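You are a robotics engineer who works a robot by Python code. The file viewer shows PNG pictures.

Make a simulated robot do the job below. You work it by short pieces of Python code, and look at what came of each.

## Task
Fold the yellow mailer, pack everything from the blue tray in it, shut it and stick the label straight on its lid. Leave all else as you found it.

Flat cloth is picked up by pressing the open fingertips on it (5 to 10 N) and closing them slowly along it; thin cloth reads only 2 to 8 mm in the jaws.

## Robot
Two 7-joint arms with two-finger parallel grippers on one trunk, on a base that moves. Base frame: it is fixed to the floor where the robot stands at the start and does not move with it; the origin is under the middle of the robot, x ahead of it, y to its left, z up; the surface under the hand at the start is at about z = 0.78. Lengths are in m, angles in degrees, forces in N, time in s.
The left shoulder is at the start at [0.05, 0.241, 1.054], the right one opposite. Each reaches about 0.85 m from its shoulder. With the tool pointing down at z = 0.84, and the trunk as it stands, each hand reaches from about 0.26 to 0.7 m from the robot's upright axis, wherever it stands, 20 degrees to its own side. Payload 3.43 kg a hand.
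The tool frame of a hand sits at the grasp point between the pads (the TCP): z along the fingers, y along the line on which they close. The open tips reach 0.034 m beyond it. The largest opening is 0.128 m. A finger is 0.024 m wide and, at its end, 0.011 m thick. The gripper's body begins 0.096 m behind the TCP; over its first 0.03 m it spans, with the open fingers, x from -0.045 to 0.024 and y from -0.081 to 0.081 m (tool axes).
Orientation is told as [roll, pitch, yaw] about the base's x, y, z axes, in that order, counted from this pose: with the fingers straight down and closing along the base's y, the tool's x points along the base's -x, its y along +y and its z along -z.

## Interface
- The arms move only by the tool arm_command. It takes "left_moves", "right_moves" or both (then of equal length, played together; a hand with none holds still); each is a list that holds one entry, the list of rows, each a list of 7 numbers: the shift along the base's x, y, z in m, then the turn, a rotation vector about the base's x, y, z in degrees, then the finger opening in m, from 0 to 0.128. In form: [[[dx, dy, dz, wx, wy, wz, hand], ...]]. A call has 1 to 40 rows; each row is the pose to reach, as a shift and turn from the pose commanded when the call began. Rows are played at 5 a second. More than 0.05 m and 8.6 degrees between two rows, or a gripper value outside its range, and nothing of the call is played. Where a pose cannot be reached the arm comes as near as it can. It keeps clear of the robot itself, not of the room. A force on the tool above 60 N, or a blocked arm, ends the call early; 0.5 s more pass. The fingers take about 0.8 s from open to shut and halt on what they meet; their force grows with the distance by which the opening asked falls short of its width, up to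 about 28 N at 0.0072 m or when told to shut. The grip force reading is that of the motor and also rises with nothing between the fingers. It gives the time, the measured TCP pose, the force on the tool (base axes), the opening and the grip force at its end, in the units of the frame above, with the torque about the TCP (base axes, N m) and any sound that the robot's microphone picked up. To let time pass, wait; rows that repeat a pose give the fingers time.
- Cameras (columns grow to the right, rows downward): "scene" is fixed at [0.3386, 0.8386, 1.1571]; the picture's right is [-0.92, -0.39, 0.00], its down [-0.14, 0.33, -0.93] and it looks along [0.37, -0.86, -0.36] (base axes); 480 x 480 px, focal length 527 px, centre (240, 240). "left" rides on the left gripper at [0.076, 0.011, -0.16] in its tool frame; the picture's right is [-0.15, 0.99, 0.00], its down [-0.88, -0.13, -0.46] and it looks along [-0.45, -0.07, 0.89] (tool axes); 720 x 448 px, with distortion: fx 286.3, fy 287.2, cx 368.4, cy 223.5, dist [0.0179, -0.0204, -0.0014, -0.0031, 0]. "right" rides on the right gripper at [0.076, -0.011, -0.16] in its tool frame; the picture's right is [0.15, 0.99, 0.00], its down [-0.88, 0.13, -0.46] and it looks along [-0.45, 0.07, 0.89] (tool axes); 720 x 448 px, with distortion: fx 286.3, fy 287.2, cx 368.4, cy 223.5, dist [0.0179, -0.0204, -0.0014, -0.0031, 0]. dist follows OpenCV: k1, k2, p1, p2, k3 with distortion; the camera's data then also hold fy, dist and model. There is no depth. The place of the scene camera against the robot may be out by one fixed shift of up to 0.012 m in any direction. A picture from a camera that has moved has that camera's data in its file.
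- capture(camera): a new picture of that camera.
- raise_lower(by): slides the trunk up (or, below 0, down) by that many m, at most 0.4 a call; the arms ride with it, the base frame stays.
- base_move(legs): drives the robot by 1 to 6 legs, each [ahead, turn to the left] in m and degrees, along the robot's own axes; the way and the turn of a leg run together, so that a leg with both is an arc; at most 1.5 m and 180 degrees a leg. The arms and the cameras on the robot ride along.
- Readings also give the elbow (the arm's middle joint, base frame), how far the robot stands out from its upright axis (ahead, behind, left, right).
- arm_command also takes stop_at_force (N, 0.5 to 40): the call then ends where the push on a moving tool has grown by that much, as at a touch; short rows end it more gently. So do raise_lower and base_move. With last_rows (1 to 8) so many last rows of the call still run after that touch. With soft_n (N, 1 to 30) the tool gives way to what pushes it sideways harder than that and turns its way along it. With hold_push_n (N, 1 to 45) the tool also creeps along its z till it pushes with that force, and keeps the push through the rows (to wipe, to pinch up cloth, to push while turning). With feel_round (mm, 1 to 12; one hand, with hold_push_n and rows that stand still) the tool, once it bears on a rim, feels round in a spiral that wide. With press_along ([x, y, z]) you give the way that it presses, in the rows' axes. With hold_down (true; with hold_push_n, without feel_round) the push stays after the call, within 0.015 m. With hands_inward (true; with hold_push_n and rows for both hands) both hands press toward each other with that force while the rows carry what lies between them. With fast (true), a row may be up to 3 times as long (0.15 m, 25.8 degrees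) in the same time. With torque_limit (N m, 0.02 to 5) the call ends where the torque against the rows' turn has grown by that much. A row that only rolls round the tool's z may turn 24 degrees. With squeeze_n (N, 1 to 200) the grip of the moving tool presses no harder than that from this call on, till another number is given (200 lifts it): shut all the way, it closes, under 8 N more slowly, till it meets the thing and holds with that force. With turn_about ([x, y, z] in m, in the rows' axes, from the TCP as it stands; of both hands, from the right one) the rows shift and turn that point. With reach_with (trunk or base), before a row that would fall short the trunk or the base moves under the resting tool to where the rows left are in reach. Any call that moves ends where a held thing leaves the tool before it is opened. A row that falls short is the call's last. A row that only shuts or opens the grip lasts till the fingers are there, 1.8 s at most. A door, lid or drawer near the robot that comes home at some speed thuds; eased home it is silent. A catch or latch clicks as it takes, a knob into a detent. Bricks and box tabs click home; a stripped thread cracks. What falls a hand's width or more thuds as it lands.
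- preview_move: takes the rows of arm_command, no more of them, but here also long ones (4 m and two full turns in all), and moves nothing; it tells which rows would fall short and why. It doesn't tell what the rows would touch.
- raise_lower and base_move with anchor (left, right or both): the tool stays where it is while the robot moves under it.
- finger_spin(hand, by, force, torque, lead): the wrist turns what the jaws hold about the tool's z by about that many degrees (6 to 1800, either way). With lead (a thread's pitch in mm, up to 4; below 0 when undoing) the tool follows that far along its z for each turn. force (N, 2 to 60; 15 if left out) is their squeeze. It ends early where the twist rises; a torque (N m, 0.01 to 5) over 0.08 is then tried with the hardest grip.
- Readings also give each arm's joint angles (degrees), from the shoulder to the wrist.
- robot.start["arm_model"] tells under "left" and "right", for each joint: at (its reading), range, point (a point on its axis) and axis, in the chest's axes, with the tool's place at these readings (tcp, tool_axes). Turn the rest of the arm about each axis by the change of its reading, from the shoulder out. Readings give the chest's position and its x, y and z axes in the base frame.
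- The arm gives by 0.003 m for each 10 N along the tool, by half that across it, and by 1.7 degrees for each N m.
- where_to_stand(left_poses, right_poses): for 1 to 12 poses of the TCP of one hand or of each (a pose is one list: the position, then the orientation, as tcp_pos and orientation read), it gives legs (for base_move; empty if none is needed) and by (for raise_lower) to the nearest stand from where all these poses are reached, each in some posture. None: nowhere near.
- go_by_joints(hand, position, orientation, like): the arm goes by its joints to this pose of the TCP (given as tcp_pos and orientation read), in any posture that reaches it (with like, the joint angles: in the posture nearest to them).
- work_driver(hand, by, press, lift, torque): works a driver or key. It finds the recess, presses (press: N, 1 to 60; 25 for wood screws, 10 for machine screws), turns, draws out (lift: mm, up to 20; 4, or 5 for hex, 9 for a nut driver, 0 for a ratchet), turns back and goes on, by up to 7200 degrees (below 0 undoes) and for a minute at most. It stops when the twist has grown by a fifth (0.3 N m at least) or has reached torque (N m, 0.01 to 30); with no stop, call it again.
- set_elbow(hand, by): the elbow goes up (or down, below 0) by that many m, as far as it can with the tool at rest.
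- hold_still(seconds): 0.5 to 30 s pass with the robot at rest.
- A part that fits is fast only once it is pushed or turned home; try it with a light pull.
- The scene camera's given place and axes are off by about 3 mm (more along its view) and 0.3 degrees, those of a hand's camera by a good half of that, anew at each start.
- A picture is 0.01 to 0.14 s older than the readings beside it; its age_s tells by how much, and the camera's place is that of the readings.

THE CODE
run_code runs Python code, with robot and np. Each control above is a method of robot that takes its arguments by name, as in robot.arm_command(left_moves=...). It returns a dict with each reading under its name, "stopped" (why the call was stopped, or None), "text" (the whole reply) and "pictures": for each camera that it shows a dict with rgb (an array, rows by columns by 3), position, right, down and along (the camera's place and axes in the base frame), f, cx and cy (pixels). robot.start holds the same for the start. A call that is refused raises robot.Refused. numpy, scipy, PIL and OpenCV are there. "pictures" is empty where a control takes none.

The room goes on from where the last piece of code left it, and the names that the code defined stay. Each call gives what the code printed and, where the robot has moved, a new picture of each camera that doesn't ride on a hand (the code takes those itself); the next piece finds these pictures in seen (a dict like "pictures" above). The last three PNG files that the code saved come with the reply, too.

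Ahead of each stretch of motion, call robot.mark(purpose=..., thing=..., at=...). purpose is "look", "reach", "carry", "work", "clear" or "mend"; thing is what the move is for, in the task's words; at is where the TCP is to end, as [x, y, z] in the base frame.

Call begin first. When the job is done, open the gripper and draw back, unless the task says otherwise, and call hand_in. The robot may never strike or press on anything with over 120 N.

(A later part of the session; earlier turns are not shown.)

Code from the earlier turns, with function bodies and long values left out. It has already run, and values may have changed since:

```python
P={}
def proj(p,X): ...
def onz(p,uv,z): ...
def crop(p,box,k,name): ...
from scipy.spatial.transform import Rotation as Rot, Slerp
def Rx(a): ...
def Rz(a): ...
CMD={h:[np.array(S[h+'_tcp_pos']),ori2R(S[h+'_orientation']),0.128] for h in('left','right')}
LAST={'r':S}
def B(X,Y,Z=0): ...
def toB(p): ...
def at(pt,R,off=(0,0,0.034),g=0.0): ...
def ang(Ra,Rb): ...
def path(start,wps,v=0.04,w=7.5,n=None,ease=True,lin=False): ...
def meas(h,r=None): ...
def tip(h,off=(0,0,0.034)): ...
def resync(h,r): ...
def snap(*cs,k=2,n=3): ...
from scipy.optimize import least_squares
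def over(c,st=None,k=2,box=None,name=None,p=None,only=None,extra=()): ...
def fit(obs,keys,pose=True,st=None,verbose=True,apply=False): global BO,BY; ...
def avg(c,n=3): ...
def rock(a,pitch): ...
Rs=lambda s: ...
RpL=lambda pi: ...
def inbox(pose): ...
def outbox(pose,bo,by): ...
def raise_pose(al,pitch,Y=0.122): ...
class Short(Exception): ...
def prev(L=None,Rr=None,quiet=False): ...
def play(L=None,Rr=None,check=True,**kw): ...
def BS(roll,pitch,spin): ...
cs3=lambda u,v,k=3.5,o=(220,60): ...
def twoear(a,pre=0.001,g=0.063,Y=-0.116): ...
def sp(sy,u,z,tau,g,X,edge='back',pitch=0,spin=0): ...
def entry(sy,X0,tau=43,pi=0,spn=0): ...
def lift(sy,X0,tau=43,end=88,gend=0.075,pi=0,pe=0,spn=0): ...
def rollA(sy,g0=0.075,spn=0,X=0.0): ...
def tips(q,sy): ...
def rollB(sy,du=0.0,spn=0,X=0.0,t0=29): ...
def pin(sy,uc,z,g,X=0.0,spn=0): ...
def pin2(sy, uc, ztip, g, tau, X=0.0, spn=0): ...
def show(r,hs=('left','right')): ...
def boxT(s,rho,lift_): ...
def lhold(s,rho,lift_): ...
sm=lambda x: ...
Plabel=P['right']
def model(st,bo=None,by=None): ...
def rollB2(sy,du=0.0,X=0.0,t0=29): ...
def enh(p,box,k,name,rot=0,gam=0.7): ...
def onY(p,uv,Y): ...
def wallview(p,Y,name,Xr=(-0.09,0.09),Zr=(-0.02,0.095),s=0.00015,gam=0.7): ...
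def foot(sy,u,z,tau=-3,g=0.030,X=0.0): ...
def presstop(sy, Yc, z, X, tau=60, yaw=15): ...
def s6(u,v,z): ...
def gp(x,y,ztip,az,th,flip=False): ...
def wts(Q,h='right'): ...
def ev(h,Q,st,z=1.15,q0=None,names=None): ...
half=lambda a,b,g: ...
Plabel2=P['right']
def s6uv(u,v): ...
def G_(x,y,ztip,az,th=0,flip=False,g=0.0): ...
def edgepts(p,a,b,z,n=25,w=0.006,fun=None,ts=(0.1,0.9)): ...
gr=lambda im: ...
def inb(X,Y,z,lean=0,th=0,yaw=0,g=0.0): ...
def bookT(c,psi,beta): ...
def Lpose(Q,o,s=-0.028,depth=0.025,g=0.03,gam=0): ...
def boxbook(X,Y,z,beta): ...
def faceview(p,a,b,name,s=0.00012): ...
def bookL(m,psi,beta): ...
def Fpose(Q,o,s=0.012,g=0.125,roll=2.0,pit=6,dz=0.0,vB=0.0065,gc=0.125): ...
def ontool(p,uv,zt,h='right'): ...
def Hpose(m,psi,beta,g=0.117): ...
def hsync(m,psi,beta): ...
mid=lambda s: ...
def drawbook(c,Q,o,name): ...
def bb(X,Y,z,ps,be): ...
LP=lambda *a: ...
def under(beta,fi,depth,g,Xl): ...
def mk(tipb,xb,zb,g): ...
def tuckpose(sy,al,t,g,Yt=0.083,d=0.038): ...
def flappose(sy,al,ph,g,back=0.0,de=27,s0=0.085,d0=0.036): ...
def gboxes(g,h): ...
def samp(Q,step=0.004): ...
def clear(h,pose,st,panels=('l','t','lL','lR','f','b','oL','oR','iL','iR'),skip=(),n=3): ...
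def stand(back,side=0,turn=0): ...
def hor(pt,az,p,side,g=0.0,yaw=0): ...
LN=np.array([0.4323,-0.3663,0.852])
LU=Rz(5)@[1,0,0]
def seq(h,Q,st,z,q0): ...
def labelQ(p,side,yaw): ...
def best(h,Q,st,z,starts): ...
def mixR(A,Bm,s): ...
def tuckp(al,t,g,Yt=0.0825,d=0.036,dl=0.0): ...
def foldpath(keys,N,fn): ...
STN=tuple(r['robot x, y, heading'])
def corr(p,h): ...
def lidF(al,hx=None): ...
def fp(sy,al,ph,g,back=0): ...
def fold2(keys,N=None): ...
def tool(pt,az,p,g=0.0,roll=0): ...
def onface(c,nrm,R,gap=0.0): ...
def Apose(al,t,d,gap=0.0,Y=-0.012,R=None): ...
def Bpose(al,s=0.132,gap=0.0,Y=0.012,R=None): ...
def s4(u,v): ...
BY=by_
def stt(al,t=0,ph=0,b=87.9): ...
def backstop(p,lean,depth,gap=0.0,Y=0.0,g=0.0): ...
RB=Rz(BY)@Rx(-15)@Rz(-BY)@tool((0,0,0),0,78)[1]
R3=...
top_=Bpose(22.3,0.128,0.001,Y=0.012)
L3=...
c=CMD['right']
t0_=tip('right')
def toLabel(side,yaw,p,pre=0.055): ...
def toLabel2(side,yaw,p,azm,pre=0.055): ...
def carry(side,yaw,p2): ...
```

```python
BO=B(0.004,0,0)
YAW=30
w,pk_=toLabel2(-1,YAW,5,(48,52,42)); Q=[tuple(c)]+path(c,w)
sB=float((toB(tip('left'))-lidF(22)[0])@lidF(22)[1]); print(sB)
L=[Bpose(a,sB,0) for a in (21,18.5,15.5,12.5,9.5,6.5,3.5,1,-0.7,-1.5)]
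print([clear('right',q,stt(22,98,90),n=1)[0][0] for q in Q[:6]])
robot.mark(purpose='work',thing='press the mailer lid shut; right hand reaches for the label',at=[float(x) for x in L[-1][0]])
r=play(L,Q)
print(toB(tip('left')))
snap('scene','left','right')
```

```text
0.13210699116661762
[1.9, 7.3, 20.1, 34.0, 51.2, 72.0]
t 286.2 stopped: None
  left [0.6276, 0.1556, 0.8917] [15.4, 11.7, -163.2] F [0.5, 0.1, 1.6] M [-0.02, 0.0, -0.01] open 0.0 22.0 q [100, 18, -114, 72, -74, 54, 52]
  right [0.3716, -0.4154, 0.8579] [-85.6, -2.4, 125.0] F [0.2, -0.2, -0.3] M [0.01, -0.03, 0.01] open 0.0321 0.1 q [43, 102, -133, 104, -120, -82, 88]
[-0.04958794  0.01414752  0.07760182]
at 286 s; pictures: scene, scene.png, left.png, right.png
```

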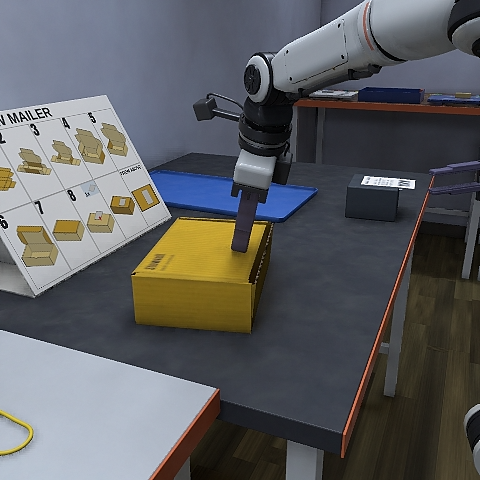

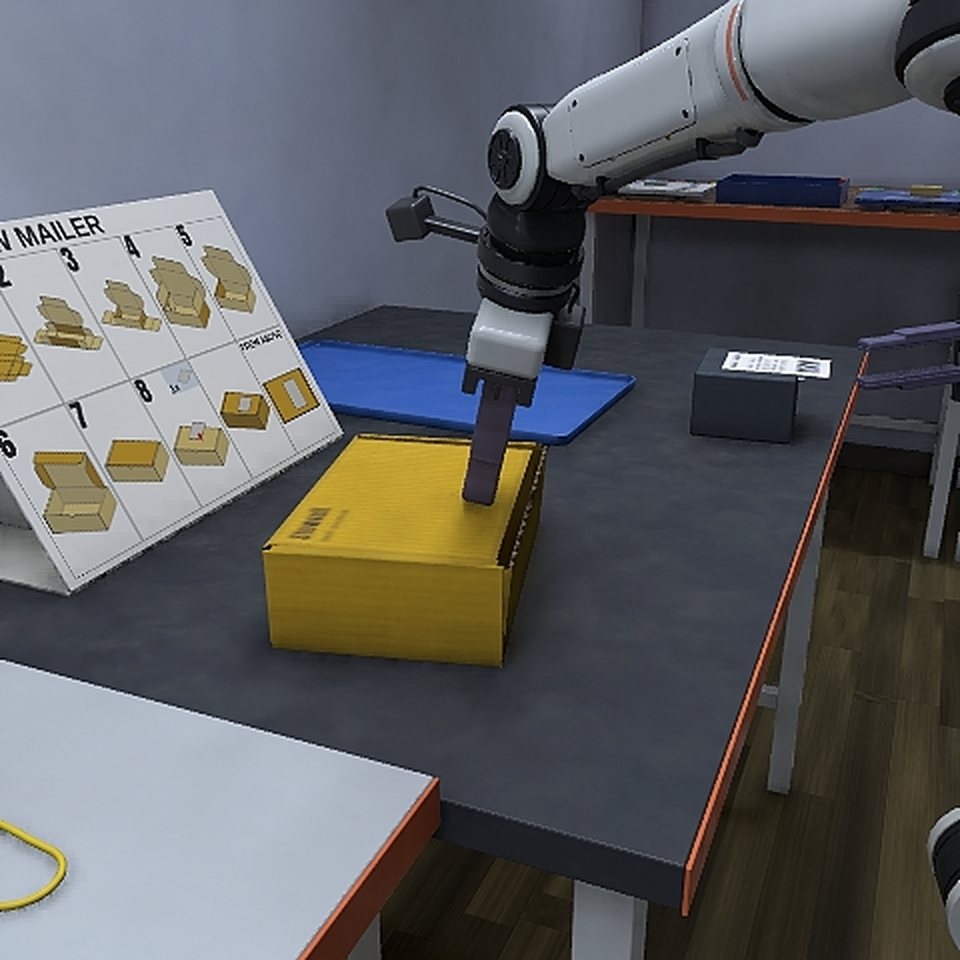

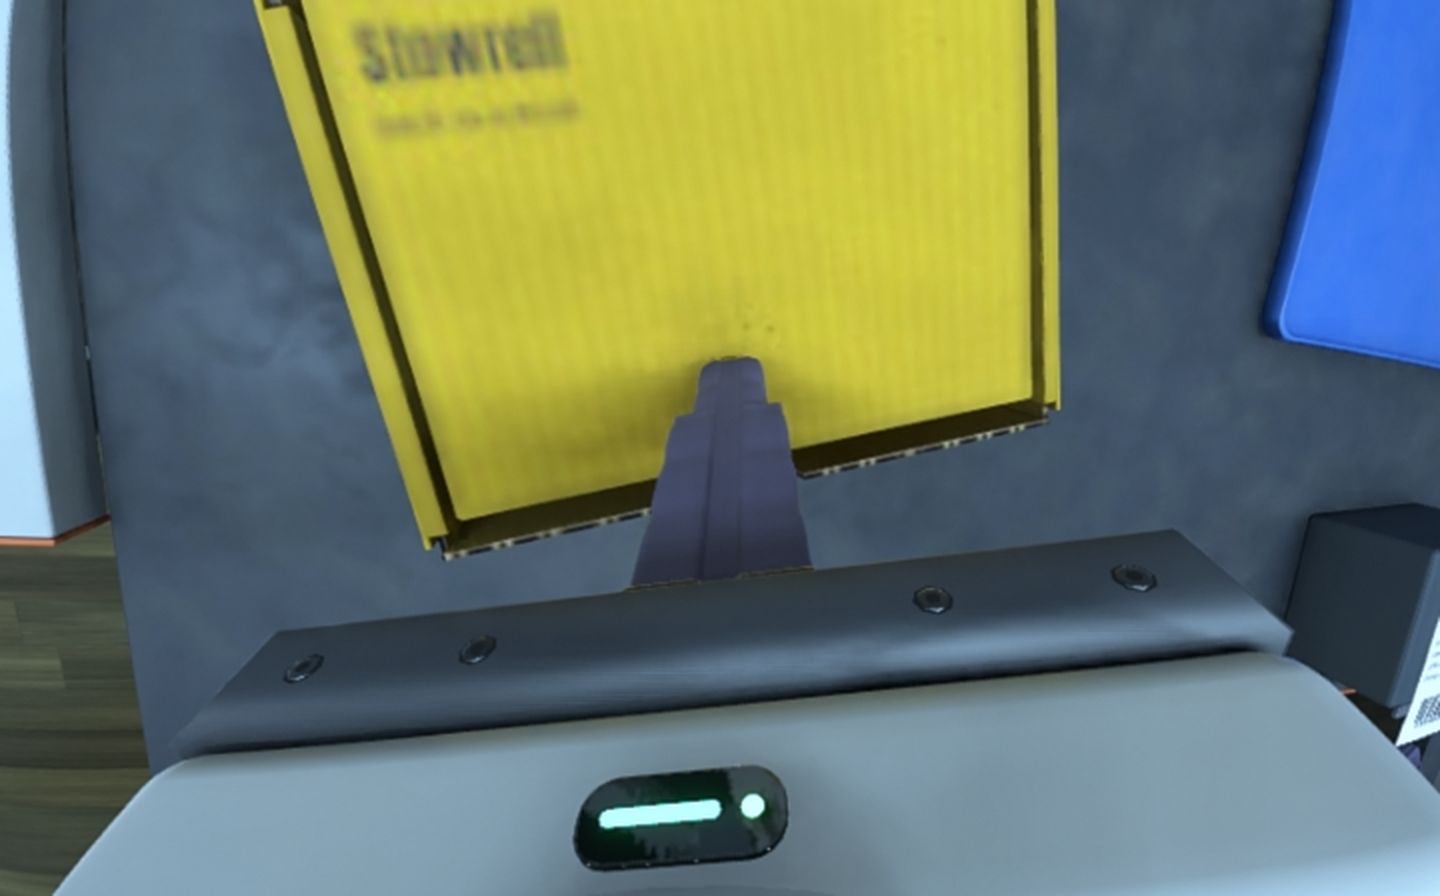

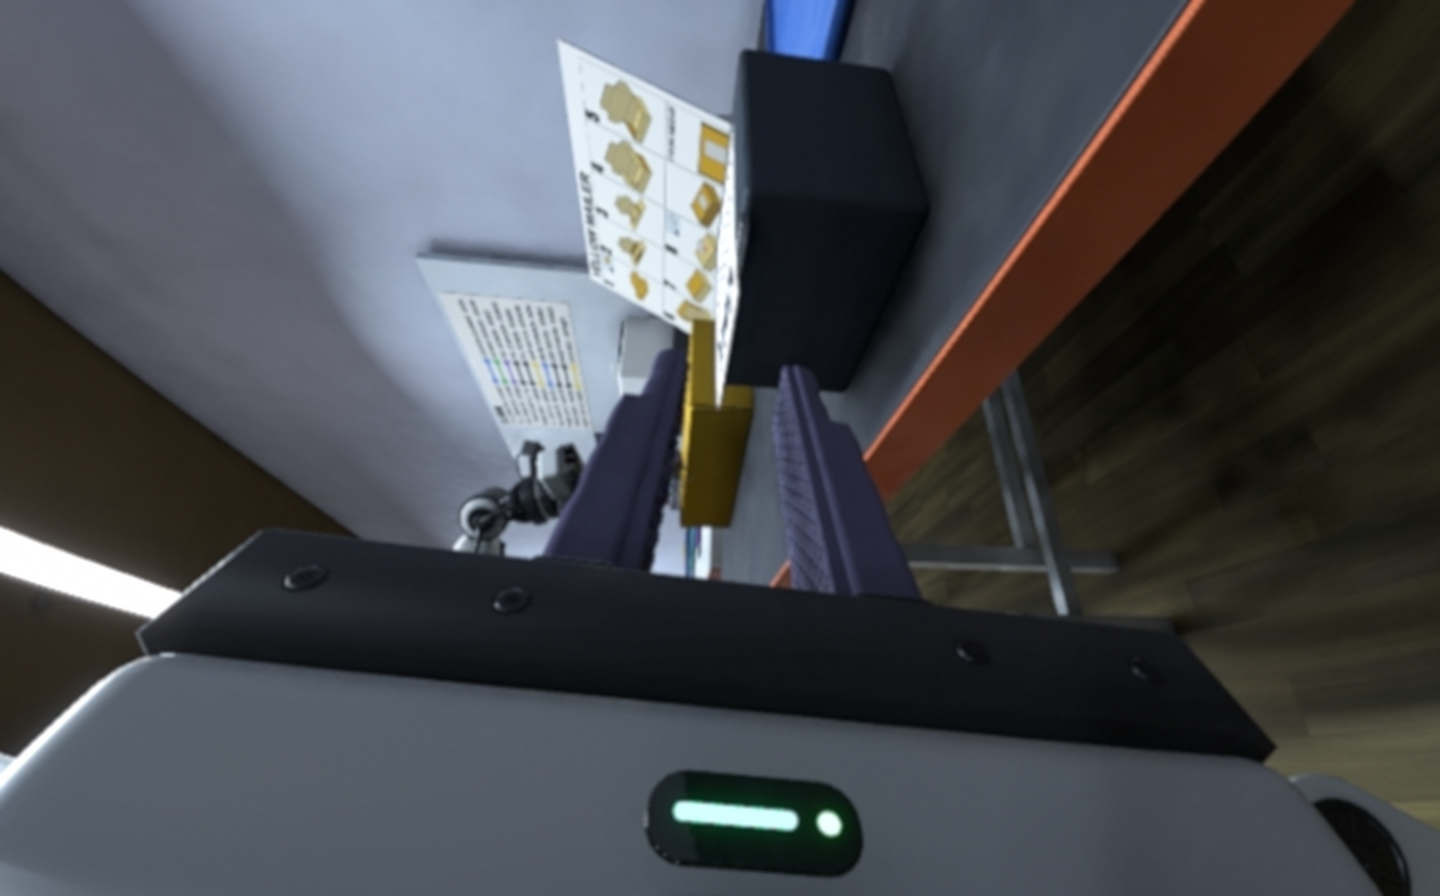

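```python
LC=np.array([(0.4366,-0.404,0.852),(0.428,-0.3285,0.852),(0.5434,-0.319,0.852),(0.549,-0.3945,0.852)])
Pr=corr(P['right'],'right'); Pp1=Pr; Ps=P['scene']
over('right',k=7,box=(310,50,430,220),p=Pr,name='a.png',only=(),extra=[LC])
crop(Pr,(310,50,430,220),7,'b.png')
p,R=meas('right'); g=0.031
ex=[np.array([p+R@[x,sy*g/2,z] for x,z in((0.0107,0.034),(-0.0107,0.034),(-0.012,-0.09),(0.012,-0.09))]) for sy in(1,-1)]
over('scene',k=8,box=(340,150,480,230),p=Ps,name='c.png',only=(),extra=[LC]+ex)
print(Pr['position'])
```

```text
[ 0.28615008 -0.56629744  0.87449713]
at 286 s; pictures: a.png, b.png, c.png
```

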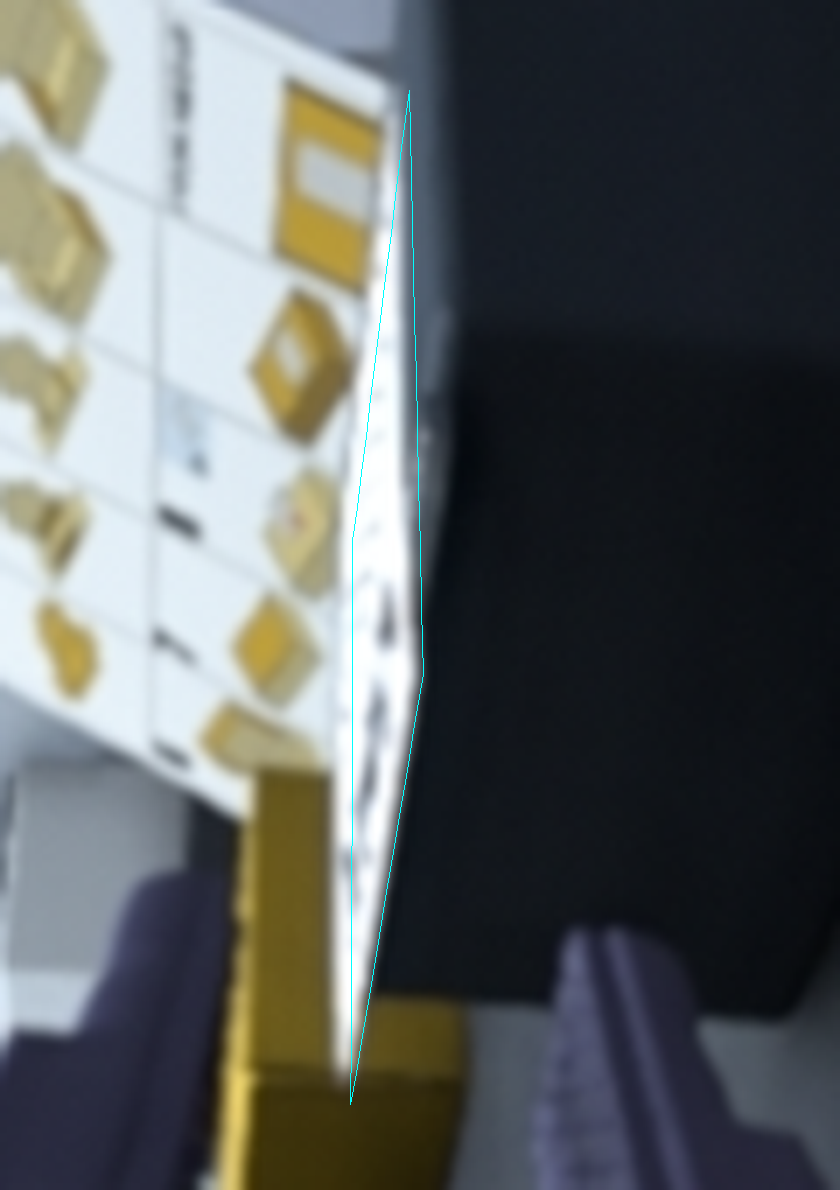

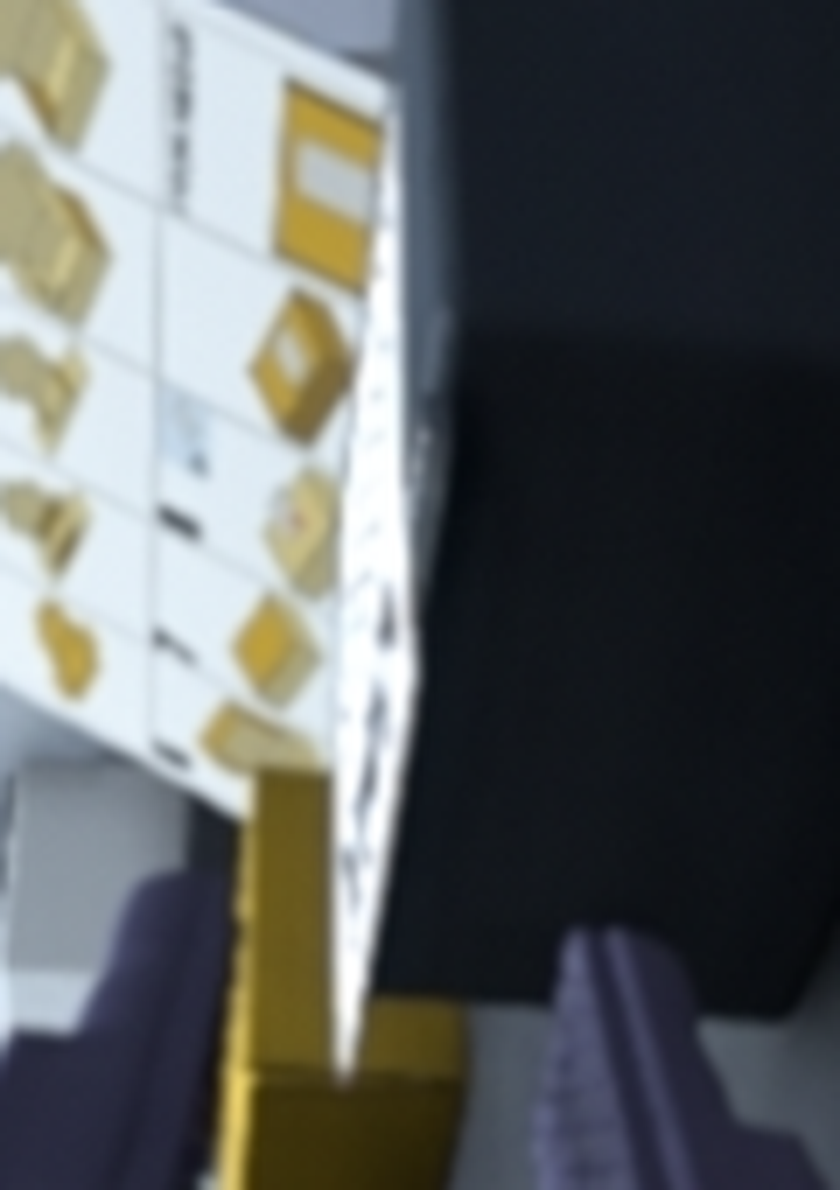

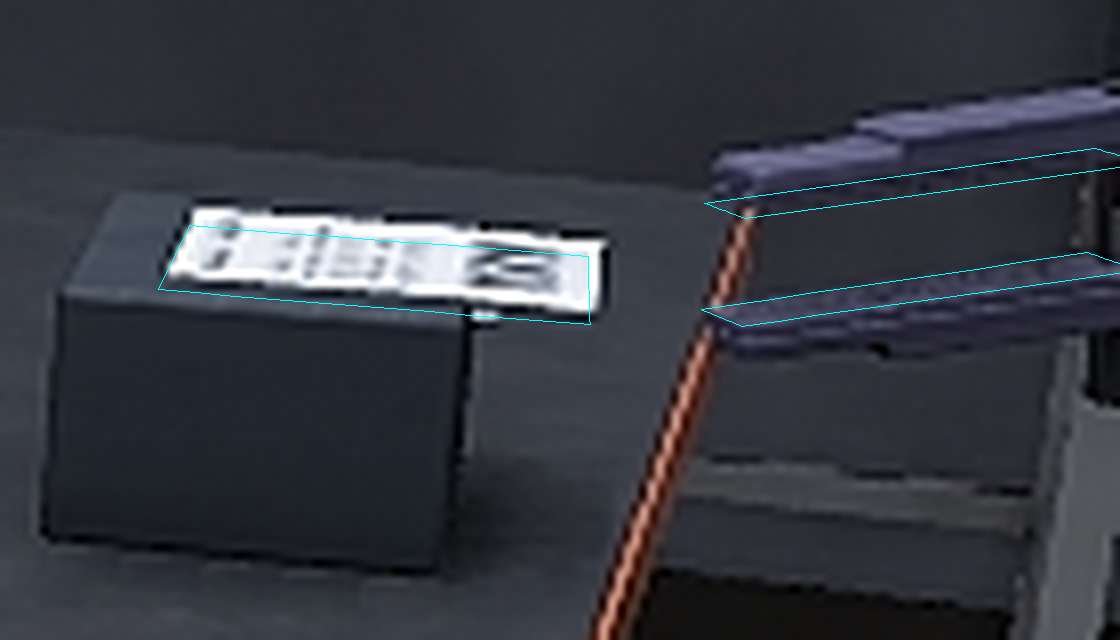

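```python
def corr2(p,h='right'):
    q=dict(p); r_,d_,a_=(np.array(p[k]) for k in('right','down','along'))
    if h=='right': y=0.99*r_+0.13*d_+0.07*a_; x=0.15*r_-0.88*d_-0.45*a_; q['position']=np.array(p['position'])+0.0035*y-0.002*x
    else: y=0.99*r_-0.13*d_-0.07*a_; x=-0.15*r_-0.88*d_-0.45*a_; q['position']=np.array(p['position'])+0.002*y-0.001*x
    return q
Pa_,Pb_=corr2(Plabel),corr2(Plabel2)
def rect(x):
    Q=Rz(x[3]); return np.array([np.array(x[:3])+Q@[u,v,0] for u,v in((0,-x[5]/2),(0,x[5]/2),(x[4],x[5]/2),(x[4],-x[5]/2))])
ob=[(Pa_,0,(47,35)),(Pa_,1,(522,9)),(Pa_,2,(630,470)),(Pb_,0,(471,118)),(Pb_,1,(551,288)),(Pb_,2,(771,211)),(Pb_,3,(719,18)),(Pp1,1,(718.6,411.4)),(Pp1,0,(739.7,291.4)),(Pp1,3,(732.9,128.6))]
s=least_squares(lambda x:np.concatenate([(proj(p,rect(x)[i])+0.5)*2-uv for p,i,uv in ob]),[0.4323,-0.3663,0.853,5,0.115,0.076],x_scale=[.001,.001,.001,1,.001,.001])
print(s.x.round(4),s.fun.round(0)); LX=s.x
for a,b in (((598,136),(604,295)),((605,168),(618,290)),((40,215),(509,67)),((63,255),(524,62))):
    q=onz(Pa_,np.array(a)/2-0.5,LX[2]-0.001); q2=onz(Pb_,np.array(b)/2-0.5,LX[2]-0.001); print((Rz(LX[3]).T@(q-LX[:3])).round(4),(Rz(LX[3]).T@(q2-LX[:3])).round(4))
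```

```text
[ 0.436  -0.3706  0.8591  6.9442  0.1124  0.0428] [  87.   -7. -106.   -6.  -47.   23.   67.  140.  -61. -125.  -45. -152.
   41.  149.   -9.  -31.  -21.   18.  -14.   25.]
[ 0.0261  0.0518 -0.001 ] [ 0.0213 -0.0479 -0.001 ]
[ 0.0328  0.0517 -0.001 ] [ 0.0288 -0.0481 -0.001 ]
[ 0.0224 -0.045  -0.001 ] [ 0.0264  0.05   -0.001 ]
[ 0.0287 -0.0453 -0.001 ] [ 0.0331  0.0494 -0.001 ]
at 286 s; pictures: none, as the robot has not moved
```

```python
ob=[(Pa_,0,(47,35)),(Pa_,1,(522,9)),(Pa_,2,(630,470)),(Pb_,1,(471,118)),(Pb_,0,(551,288)),(Pb_,3,(771,211)),(Pb_,2,(719,18)),(Pp1,1,(718.6,411.4)),(Pp1,0,(739.7,291.4)),(Pp1,3,(732.9,128.6))]
s=least_squares(lambda x:np.concatenate([(proj(p,rect(x)[i])+0.5)*2-uv for p,i,uv in ob]),[0.4323,-0.3663,0.853,5,0.115,0.076],x_scale=[.001,.001,.001,1,.001,.001])
print(s.x.round(4),s.fun.round(0)); LX=s.x
for a,b in (((598,136),(509,67)),((605,168),(524,62)),((40,215),(604,295)),((63,255),(618,290))):
    q=onz(Pa_,np.array(a)/2-0.5,LX[2]-0.001); q2=onz(Pb_,np.array(b)/2-0.5,LX[2]-0.001); print((Rz(LX[3]).T@(q-LX[:3])).round(4),(Rz(LX[3]).T@(q2-LX[:3])).round(4))
for pp,cs_ in ((Pa_,((47,35),(522,9),(630,470))),(Pb_,((551,288),(471,118),(719,18),(771,211)))):
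    print([ (Rz(LX[3]).T@(onz(pp,np.array(a)/2-0.5,LX[2])-LX[:3])).round(4)[:2].tolist() for a in cs_])
```

```text
[ 0.4349 -0.366   0.8536  4.4321  0.1136  0.0761] [-1. -1. -4.  1. -4. -2. -0. -7. -1. -6. -1. -5. -2. -4. -2. -3. -3. -1.
  1. -7.]
[ 0.0246  0.0509 -0.001 ] [ 0.0233  0.0477 -0.001 ]
[ 0.0316  0.0511 -0.001 ] [ 0.0302  0.0474 -0.001 ]
[ 0.0252 -0.0498 -0.001 ] [ 0.0225 -0.0522 -0.001 ]
[ 0.0317 -0.0498 -0.001 ] [ 0.0302 -0.0521 -0.001 ]
[[0.0002, -0.0379], [-0.0001, 0.0389], [0.1149, 0.0393]]
[[-0.0008, -0.041], [-0.0012, 0.0357], [0.1139, 0.0365], [0.1135, -0.0403]]
at 286 s; pictures: none, as the robot has not moved
```

```python
LN=np.array([0.4338,-0.366,0.8538]); LYAW=4.5; LU=Rz(LYAW)@[1,0,0]
resync('right',LAST['r'])
pk=hor(LN+0.013*LU,LYAW,3,-1,0.014,YAW)
Q=path(CMD['right'],[hor(LN+0.013*LU-0.025*(Rz(LYAW+YAW)@[1,0,0]),LYAW,3.5,-1,0.024,YAW)+(0.02,),pk+(0.012,)],n=7)
c=CMD['left']; hov=at(B(0.005,0.006,0.145),RB)
L=[(c[0]-[0,0,0.002],c[1],0),(c[0]-[0,0,0.004],c[1],0),(c[0]-[0,0,0.004],c[1],0)]
L+=path(L[-1],[(c[0]+[0.004,0,0.02],c[1],0,0.02),hov],n=5)
Q+=[pk]*(len(L)-len(Q))
robot.mark(purpose='reach',thing='label on its dispenser',at=[float(x) for x in pk[0]])
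r=play(L,Q)
snap('scene','left','right')
print(Rz(LYAW).T@(tip('right')-LN))
```

```text
t 288.5 stopped: None
  left [0.6818, 0.1618, 0.9583] [15.4, 11.6, -163.2] F [1.0, -1.0, -0.5] M [0.02, 0.01, -0.03] open 0.0 21.8 q [101, 10, -108, 50, -67, 66, 39]
  right [0.4191, -0.3853, 0.8559] [-87.2, -1.5, 124.6] F [-0.1, -0.2, 0.1] M [0.03, 0.03, -0.03] open 0.014 0.1 q [39, 98, -122, 106, -115, -76, 85]
[ 0.01318928 -0.00101853  0.00043968]
at 289 s; pictures: scene, scene.png, left.png, right.png
```

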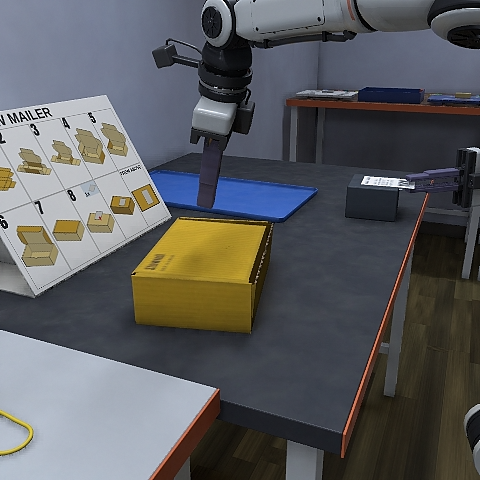

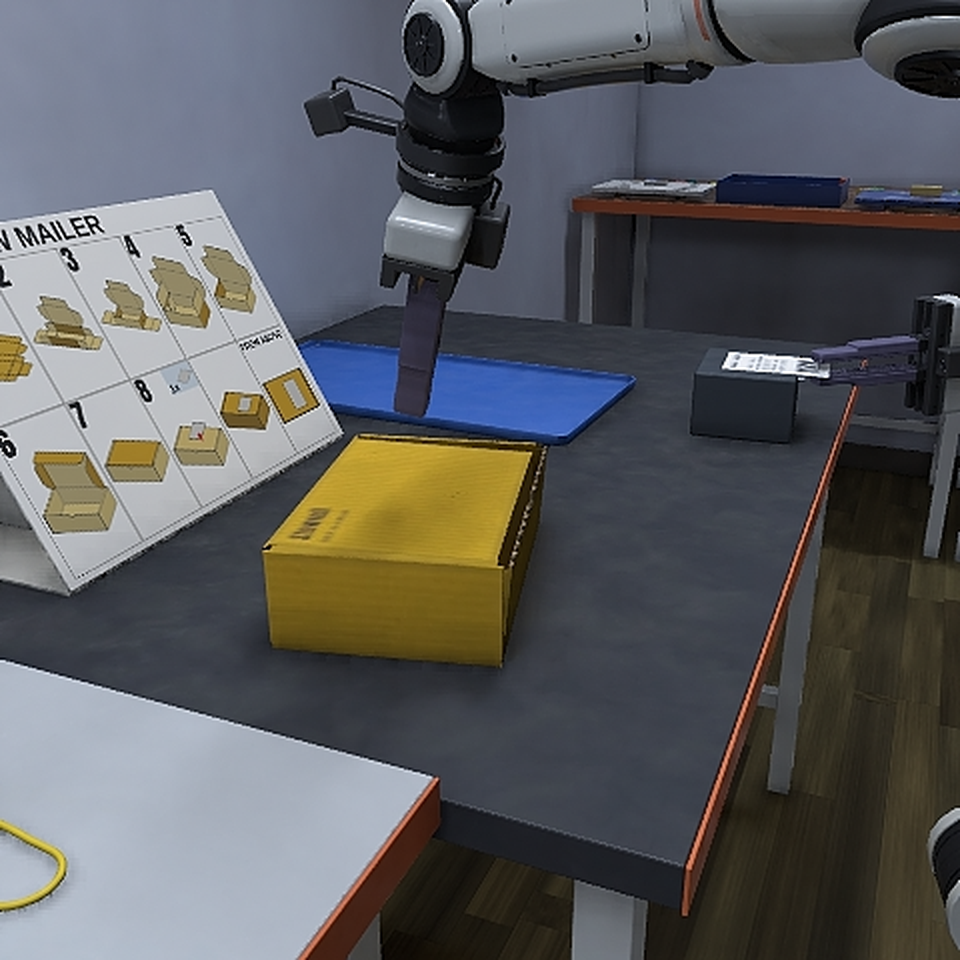

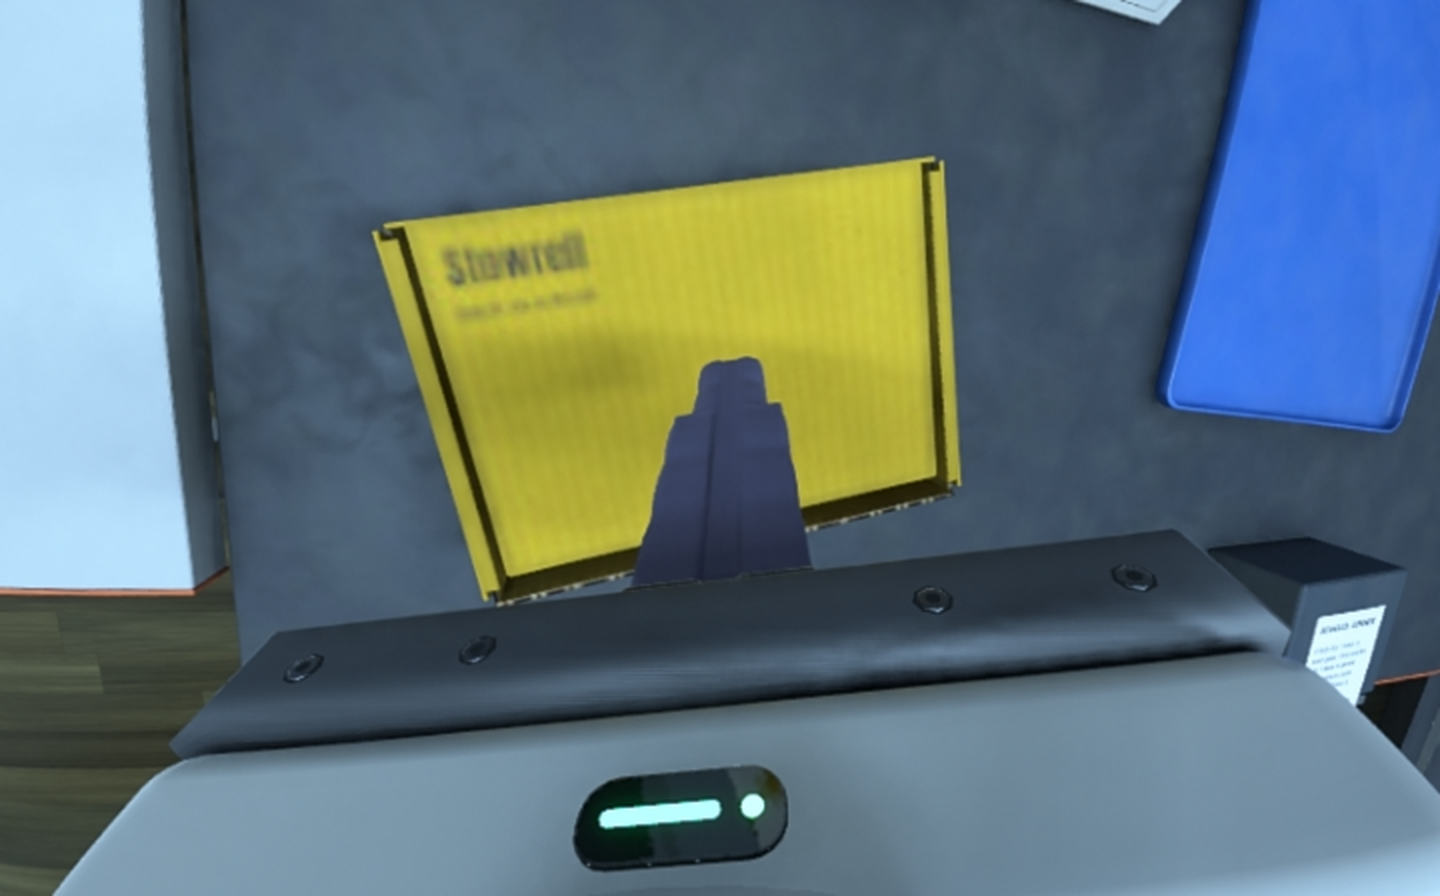

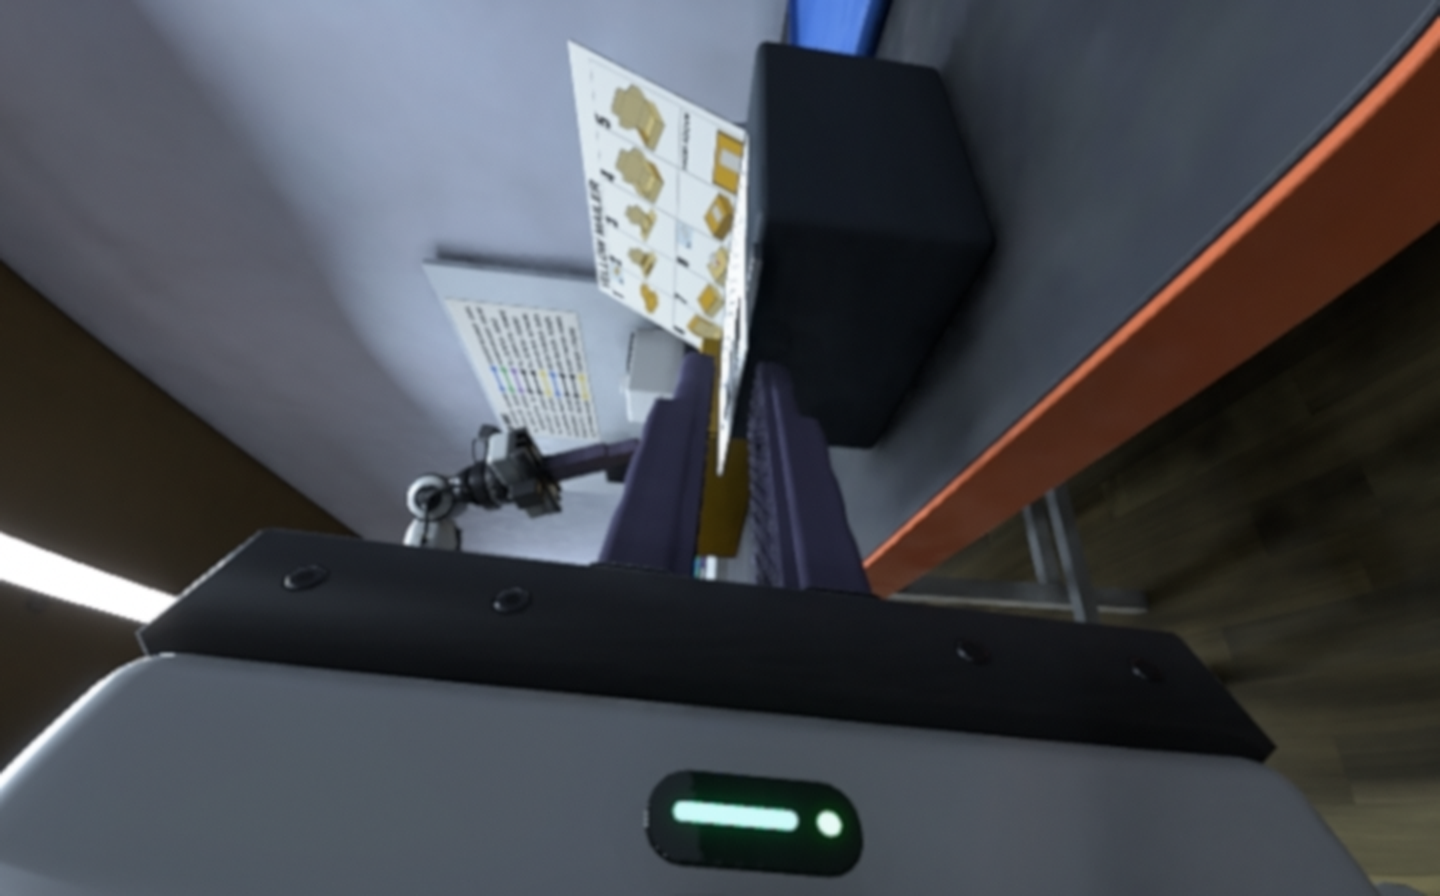

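```python
Pbox=corr(P['left'],'left'); Pbox_s=P['scene']; Pp2=corr(P['right'],'right')
c=CMD['right']; t0_=c[0]+c[1]@[0,0,0.034]
LV=Rz(LYAW)@[0,1,0]
def peel(z,fw,p): return at(t0_+fw*LU+[0,0,z],Rot.from_rotvec(LV*np.radians(p)).as_matrix()@c[1],g=0.0)
robot.mark(purpose='work',thing='peel the label off the dispenser',at=[float(x) for x in peel(0.05,0.012,17)[0]])
r=play(None,[(c[0],c[1],0.0)])
Q=[peel(z,fw,p) for z,fw,p in((0.003,0.0005,1.5),(0.008,0.0015,4),(0.014,0.003,7),(0.021,0.005,10),(0.028,0.007,13),(0.035,0.009,15),(0.042,0.011,16.5),(0.048,0.012,17))]
r=play(None,Q,stop_at_force=8)
snap('right'); P['scene']=avg('scene',4); crop(P['scene'],(330,120,480,235),6.5,'scene.png')
```

```text
t 289.1 stopped: None
  right [0.4195, -0.3845, 0.8582] [-87.8, -1.3, 124.5] F [-1.2, 0.2, 4.0] M [0.01, -0.16, -0.04] open 0.0004 28.2 q [39, 98, -122, 106, -115, -77, 85]
  > left_mean force: [0.15, -0.2, -0.35]
  > right_mean force: [-0.05, -0.48, 2.43]
t 291.9 stopped: None
  right [0.4319, -0.3831, 0.9121] [-72.9, -9.9, 123.0] F [0.0, -0.3, 0.0] M [-0.01, 0.01, -0.02] open 0.0004 28.1 q [34, 119, -103, 122, -122, -50, 107]
at 292 s; pictures: scene, right.png, scene.png
```

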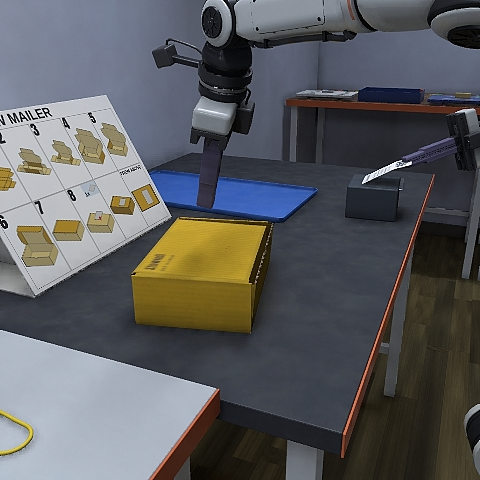

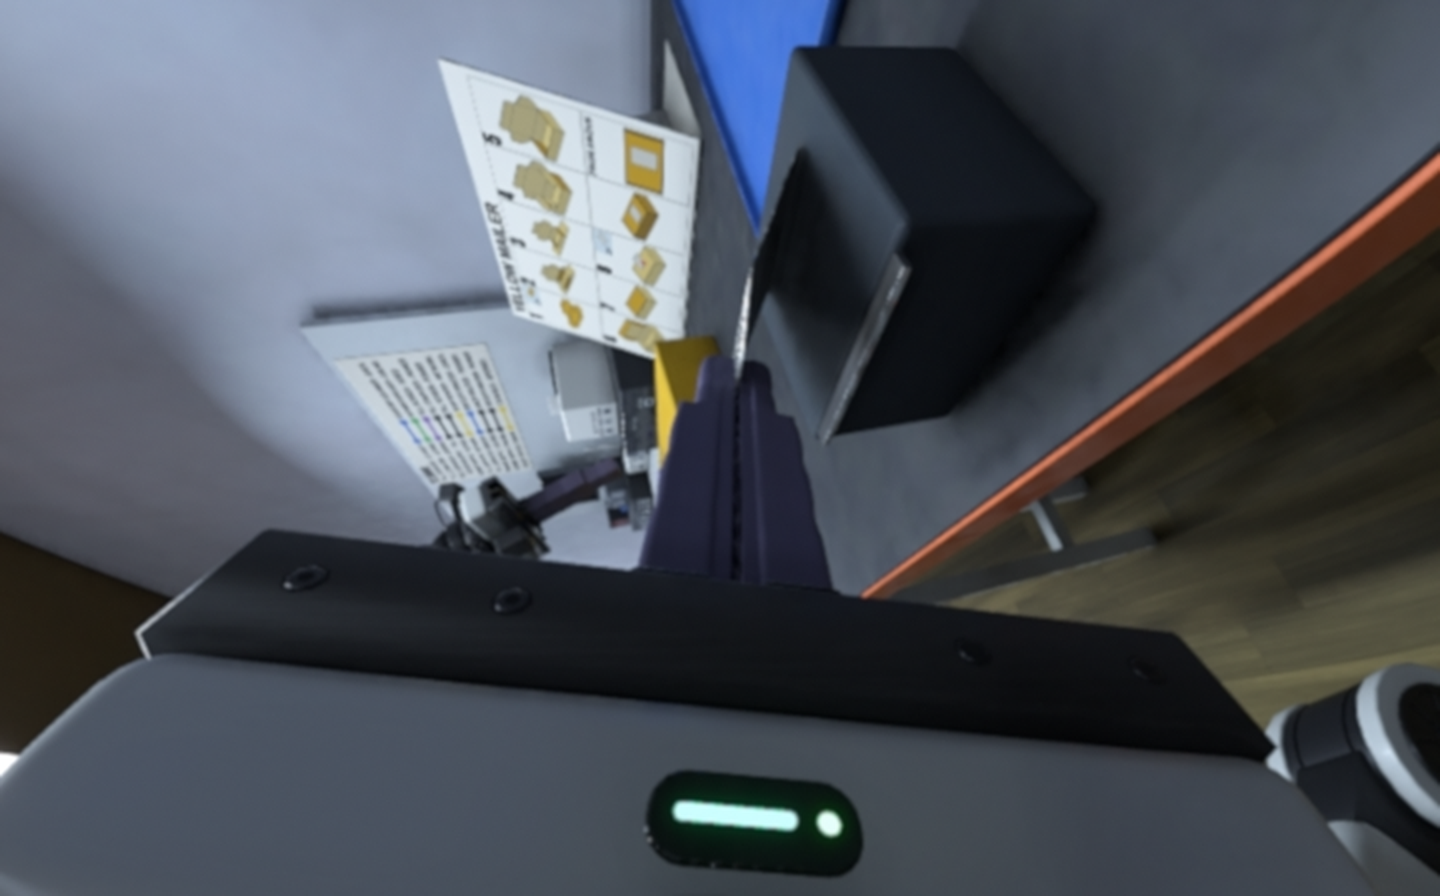

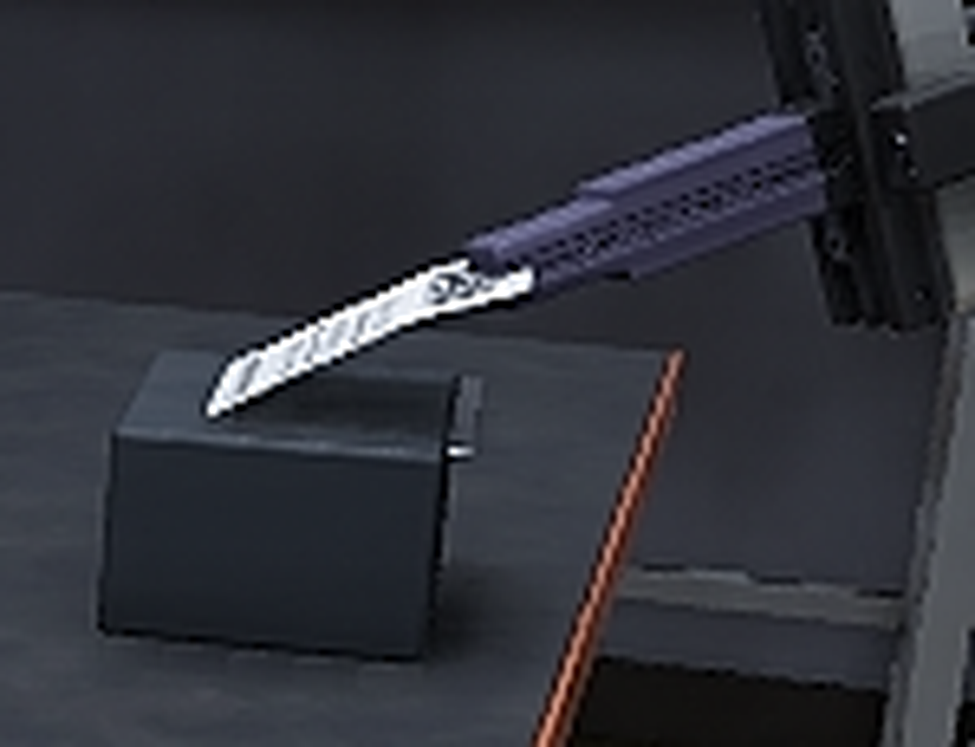

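```python
crop(Pbox,(170,60,500,320),4,'a.png')
Pp3=corr(P['right'],'right'); Ps3=P['scene']
crop(Pp3,(340,60,440,220),7,'b.png')
```

```text
at 292 s; pictures: a.png, b.png
```

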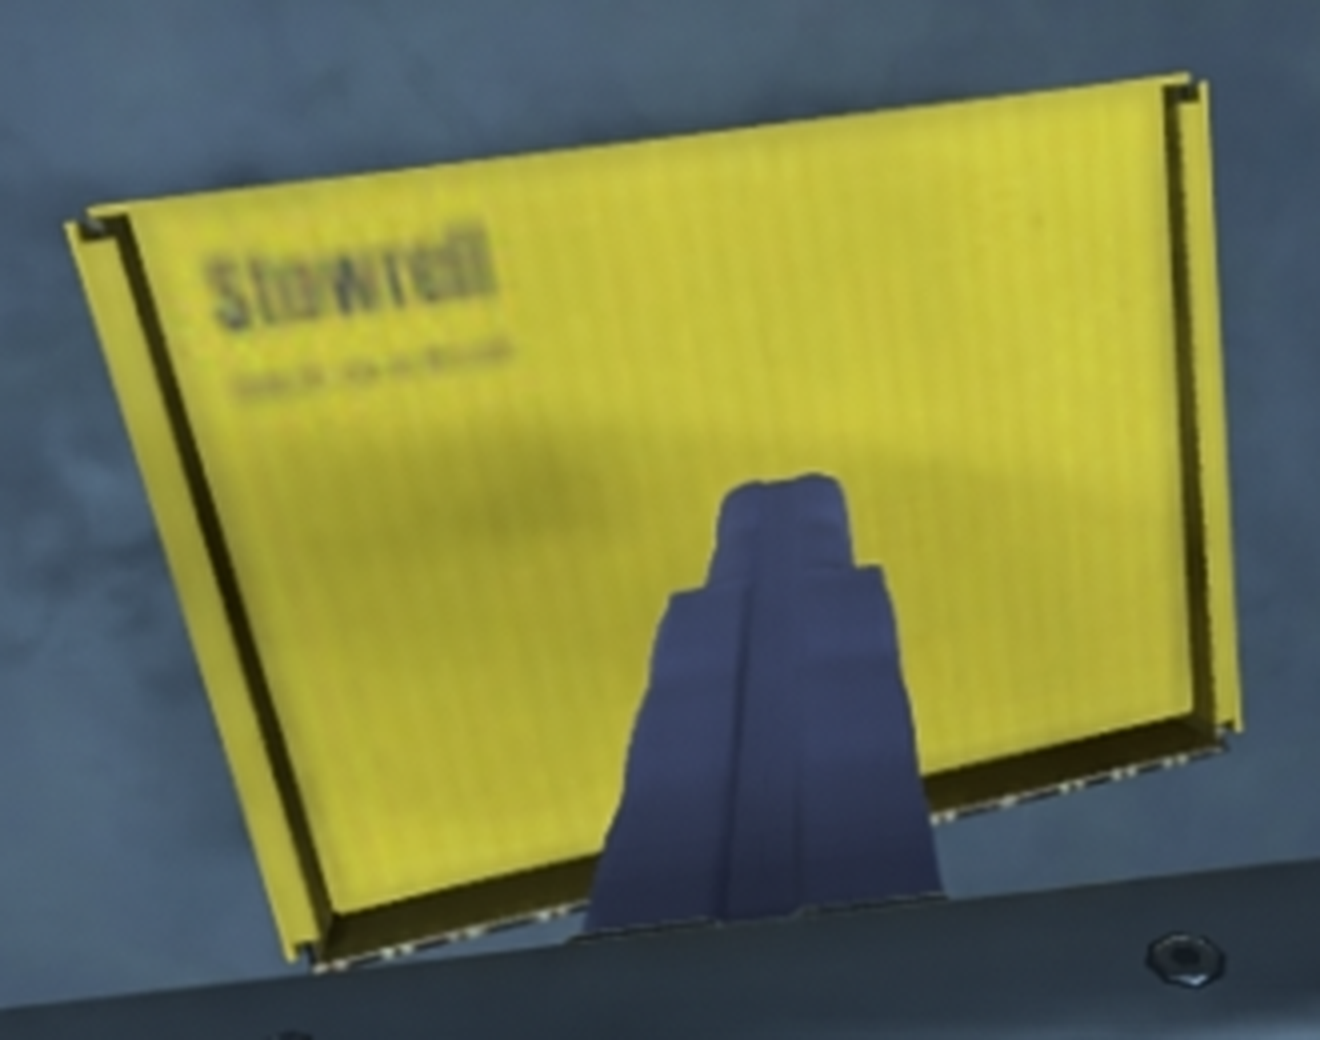

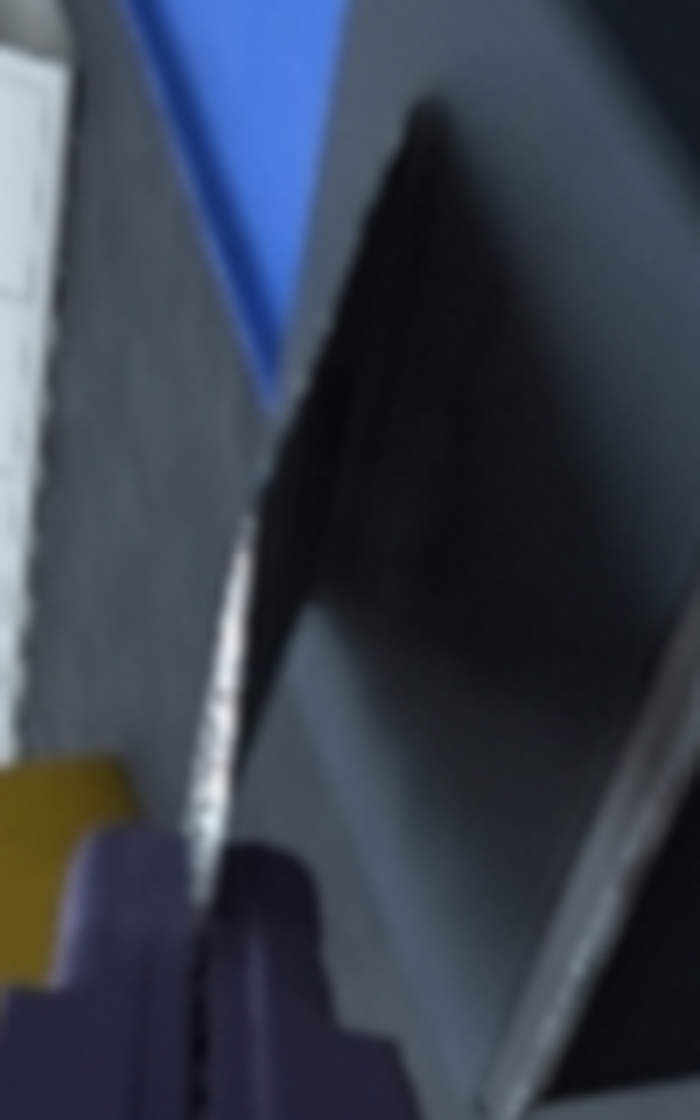

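```python
def a4(u,v): return ((u/4+170)*2,(v/4+60)*2)
obs=[(Pbox,'oL',2,a4(71,226)),(Pbox,'oR',2,a4(1203,83)),(Pbox,'oL',3,a4(292,958)),(Pbox,'oR',3,a4(1238,730)),
(Pbox,'l',2,a4(339,908)),(Pbox,'l',3,a4(1187,706)),(Pbox,'b',2,a4(90,213)),(Pbox,'b',3,a4(1188,77)),(Pbox,'f',2,a4(315,968)),(Pbox,'f',3,a4(1222,748)),
(Pbox_s,'oL',0,(502,664)),(Pbox_s,'oL',1,(272,646)),(Pbox_s,'oL',2,(263,549)),(Pbox_s,'oL',3,(503,567)),(Pbox_s,'l',3,(534,450)),(Pbox_s,'l',2,(499,563))]
a_,bo_,by_=fit(obs,['f','b','l'],st=stt(-2,85,90))
print(Rz(BY).T@(bo_-BO), 180-a_['b']-a_['l'])
for nm,pp in(('left',Pbox),):
    q=[onz(pp,np.array(a4(*uv))/2-0.5,0.782+z) for uv,z in(((71,226),0.0785),((1203,83),0.0785),((292,958),0.0785),((1238,730),0.0785))]
    print(np.round(q,4)); 
    for a,b in((2,0),(3,1)): d=q[b]-q[a]; print(np.degrees(np.arctan2(d[1],d[0])),np.linalg.norm(d))
    for a,b in((1,0),(3,2)): d=q[b]-q[a]; print(np.degrees(np.arctan2(d[1],d[0]))-90,np.linalg.norm(d))
```

```text
{'f': np.float64(85.9), 'b': np.float64(88.4), 'l': np.float64(93.0)} [0.6887 0.148  0.782 ] 14.29 res [ 2.  1. -3.  2.  2. -1. -1. -1. -1.  2.  1.  1.  1.  2. -3.  2.  1.  1.
 -0. -1. -4. -1.  2. -1.  2. -2. -4. -5. -5.  2. -7.  1.]
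[0.00089428 0.00094862 0.        ] -1.4634857203998592
[[0.7373 0.2891 0.8605]
 [0.7992 0.0468 0.8605]
 [0.5793 0.2492 0.8605]
 [0.6401 0.0069 0.8605]]
14.176954830379605 0.16289585754509697
14.08660219645158 0.16400024705680444
14.335335217467545 0.2500981582420804
14.082275457748949 0.2498389235991563
at 292 s; pictures: none, as the robot has not moved
```

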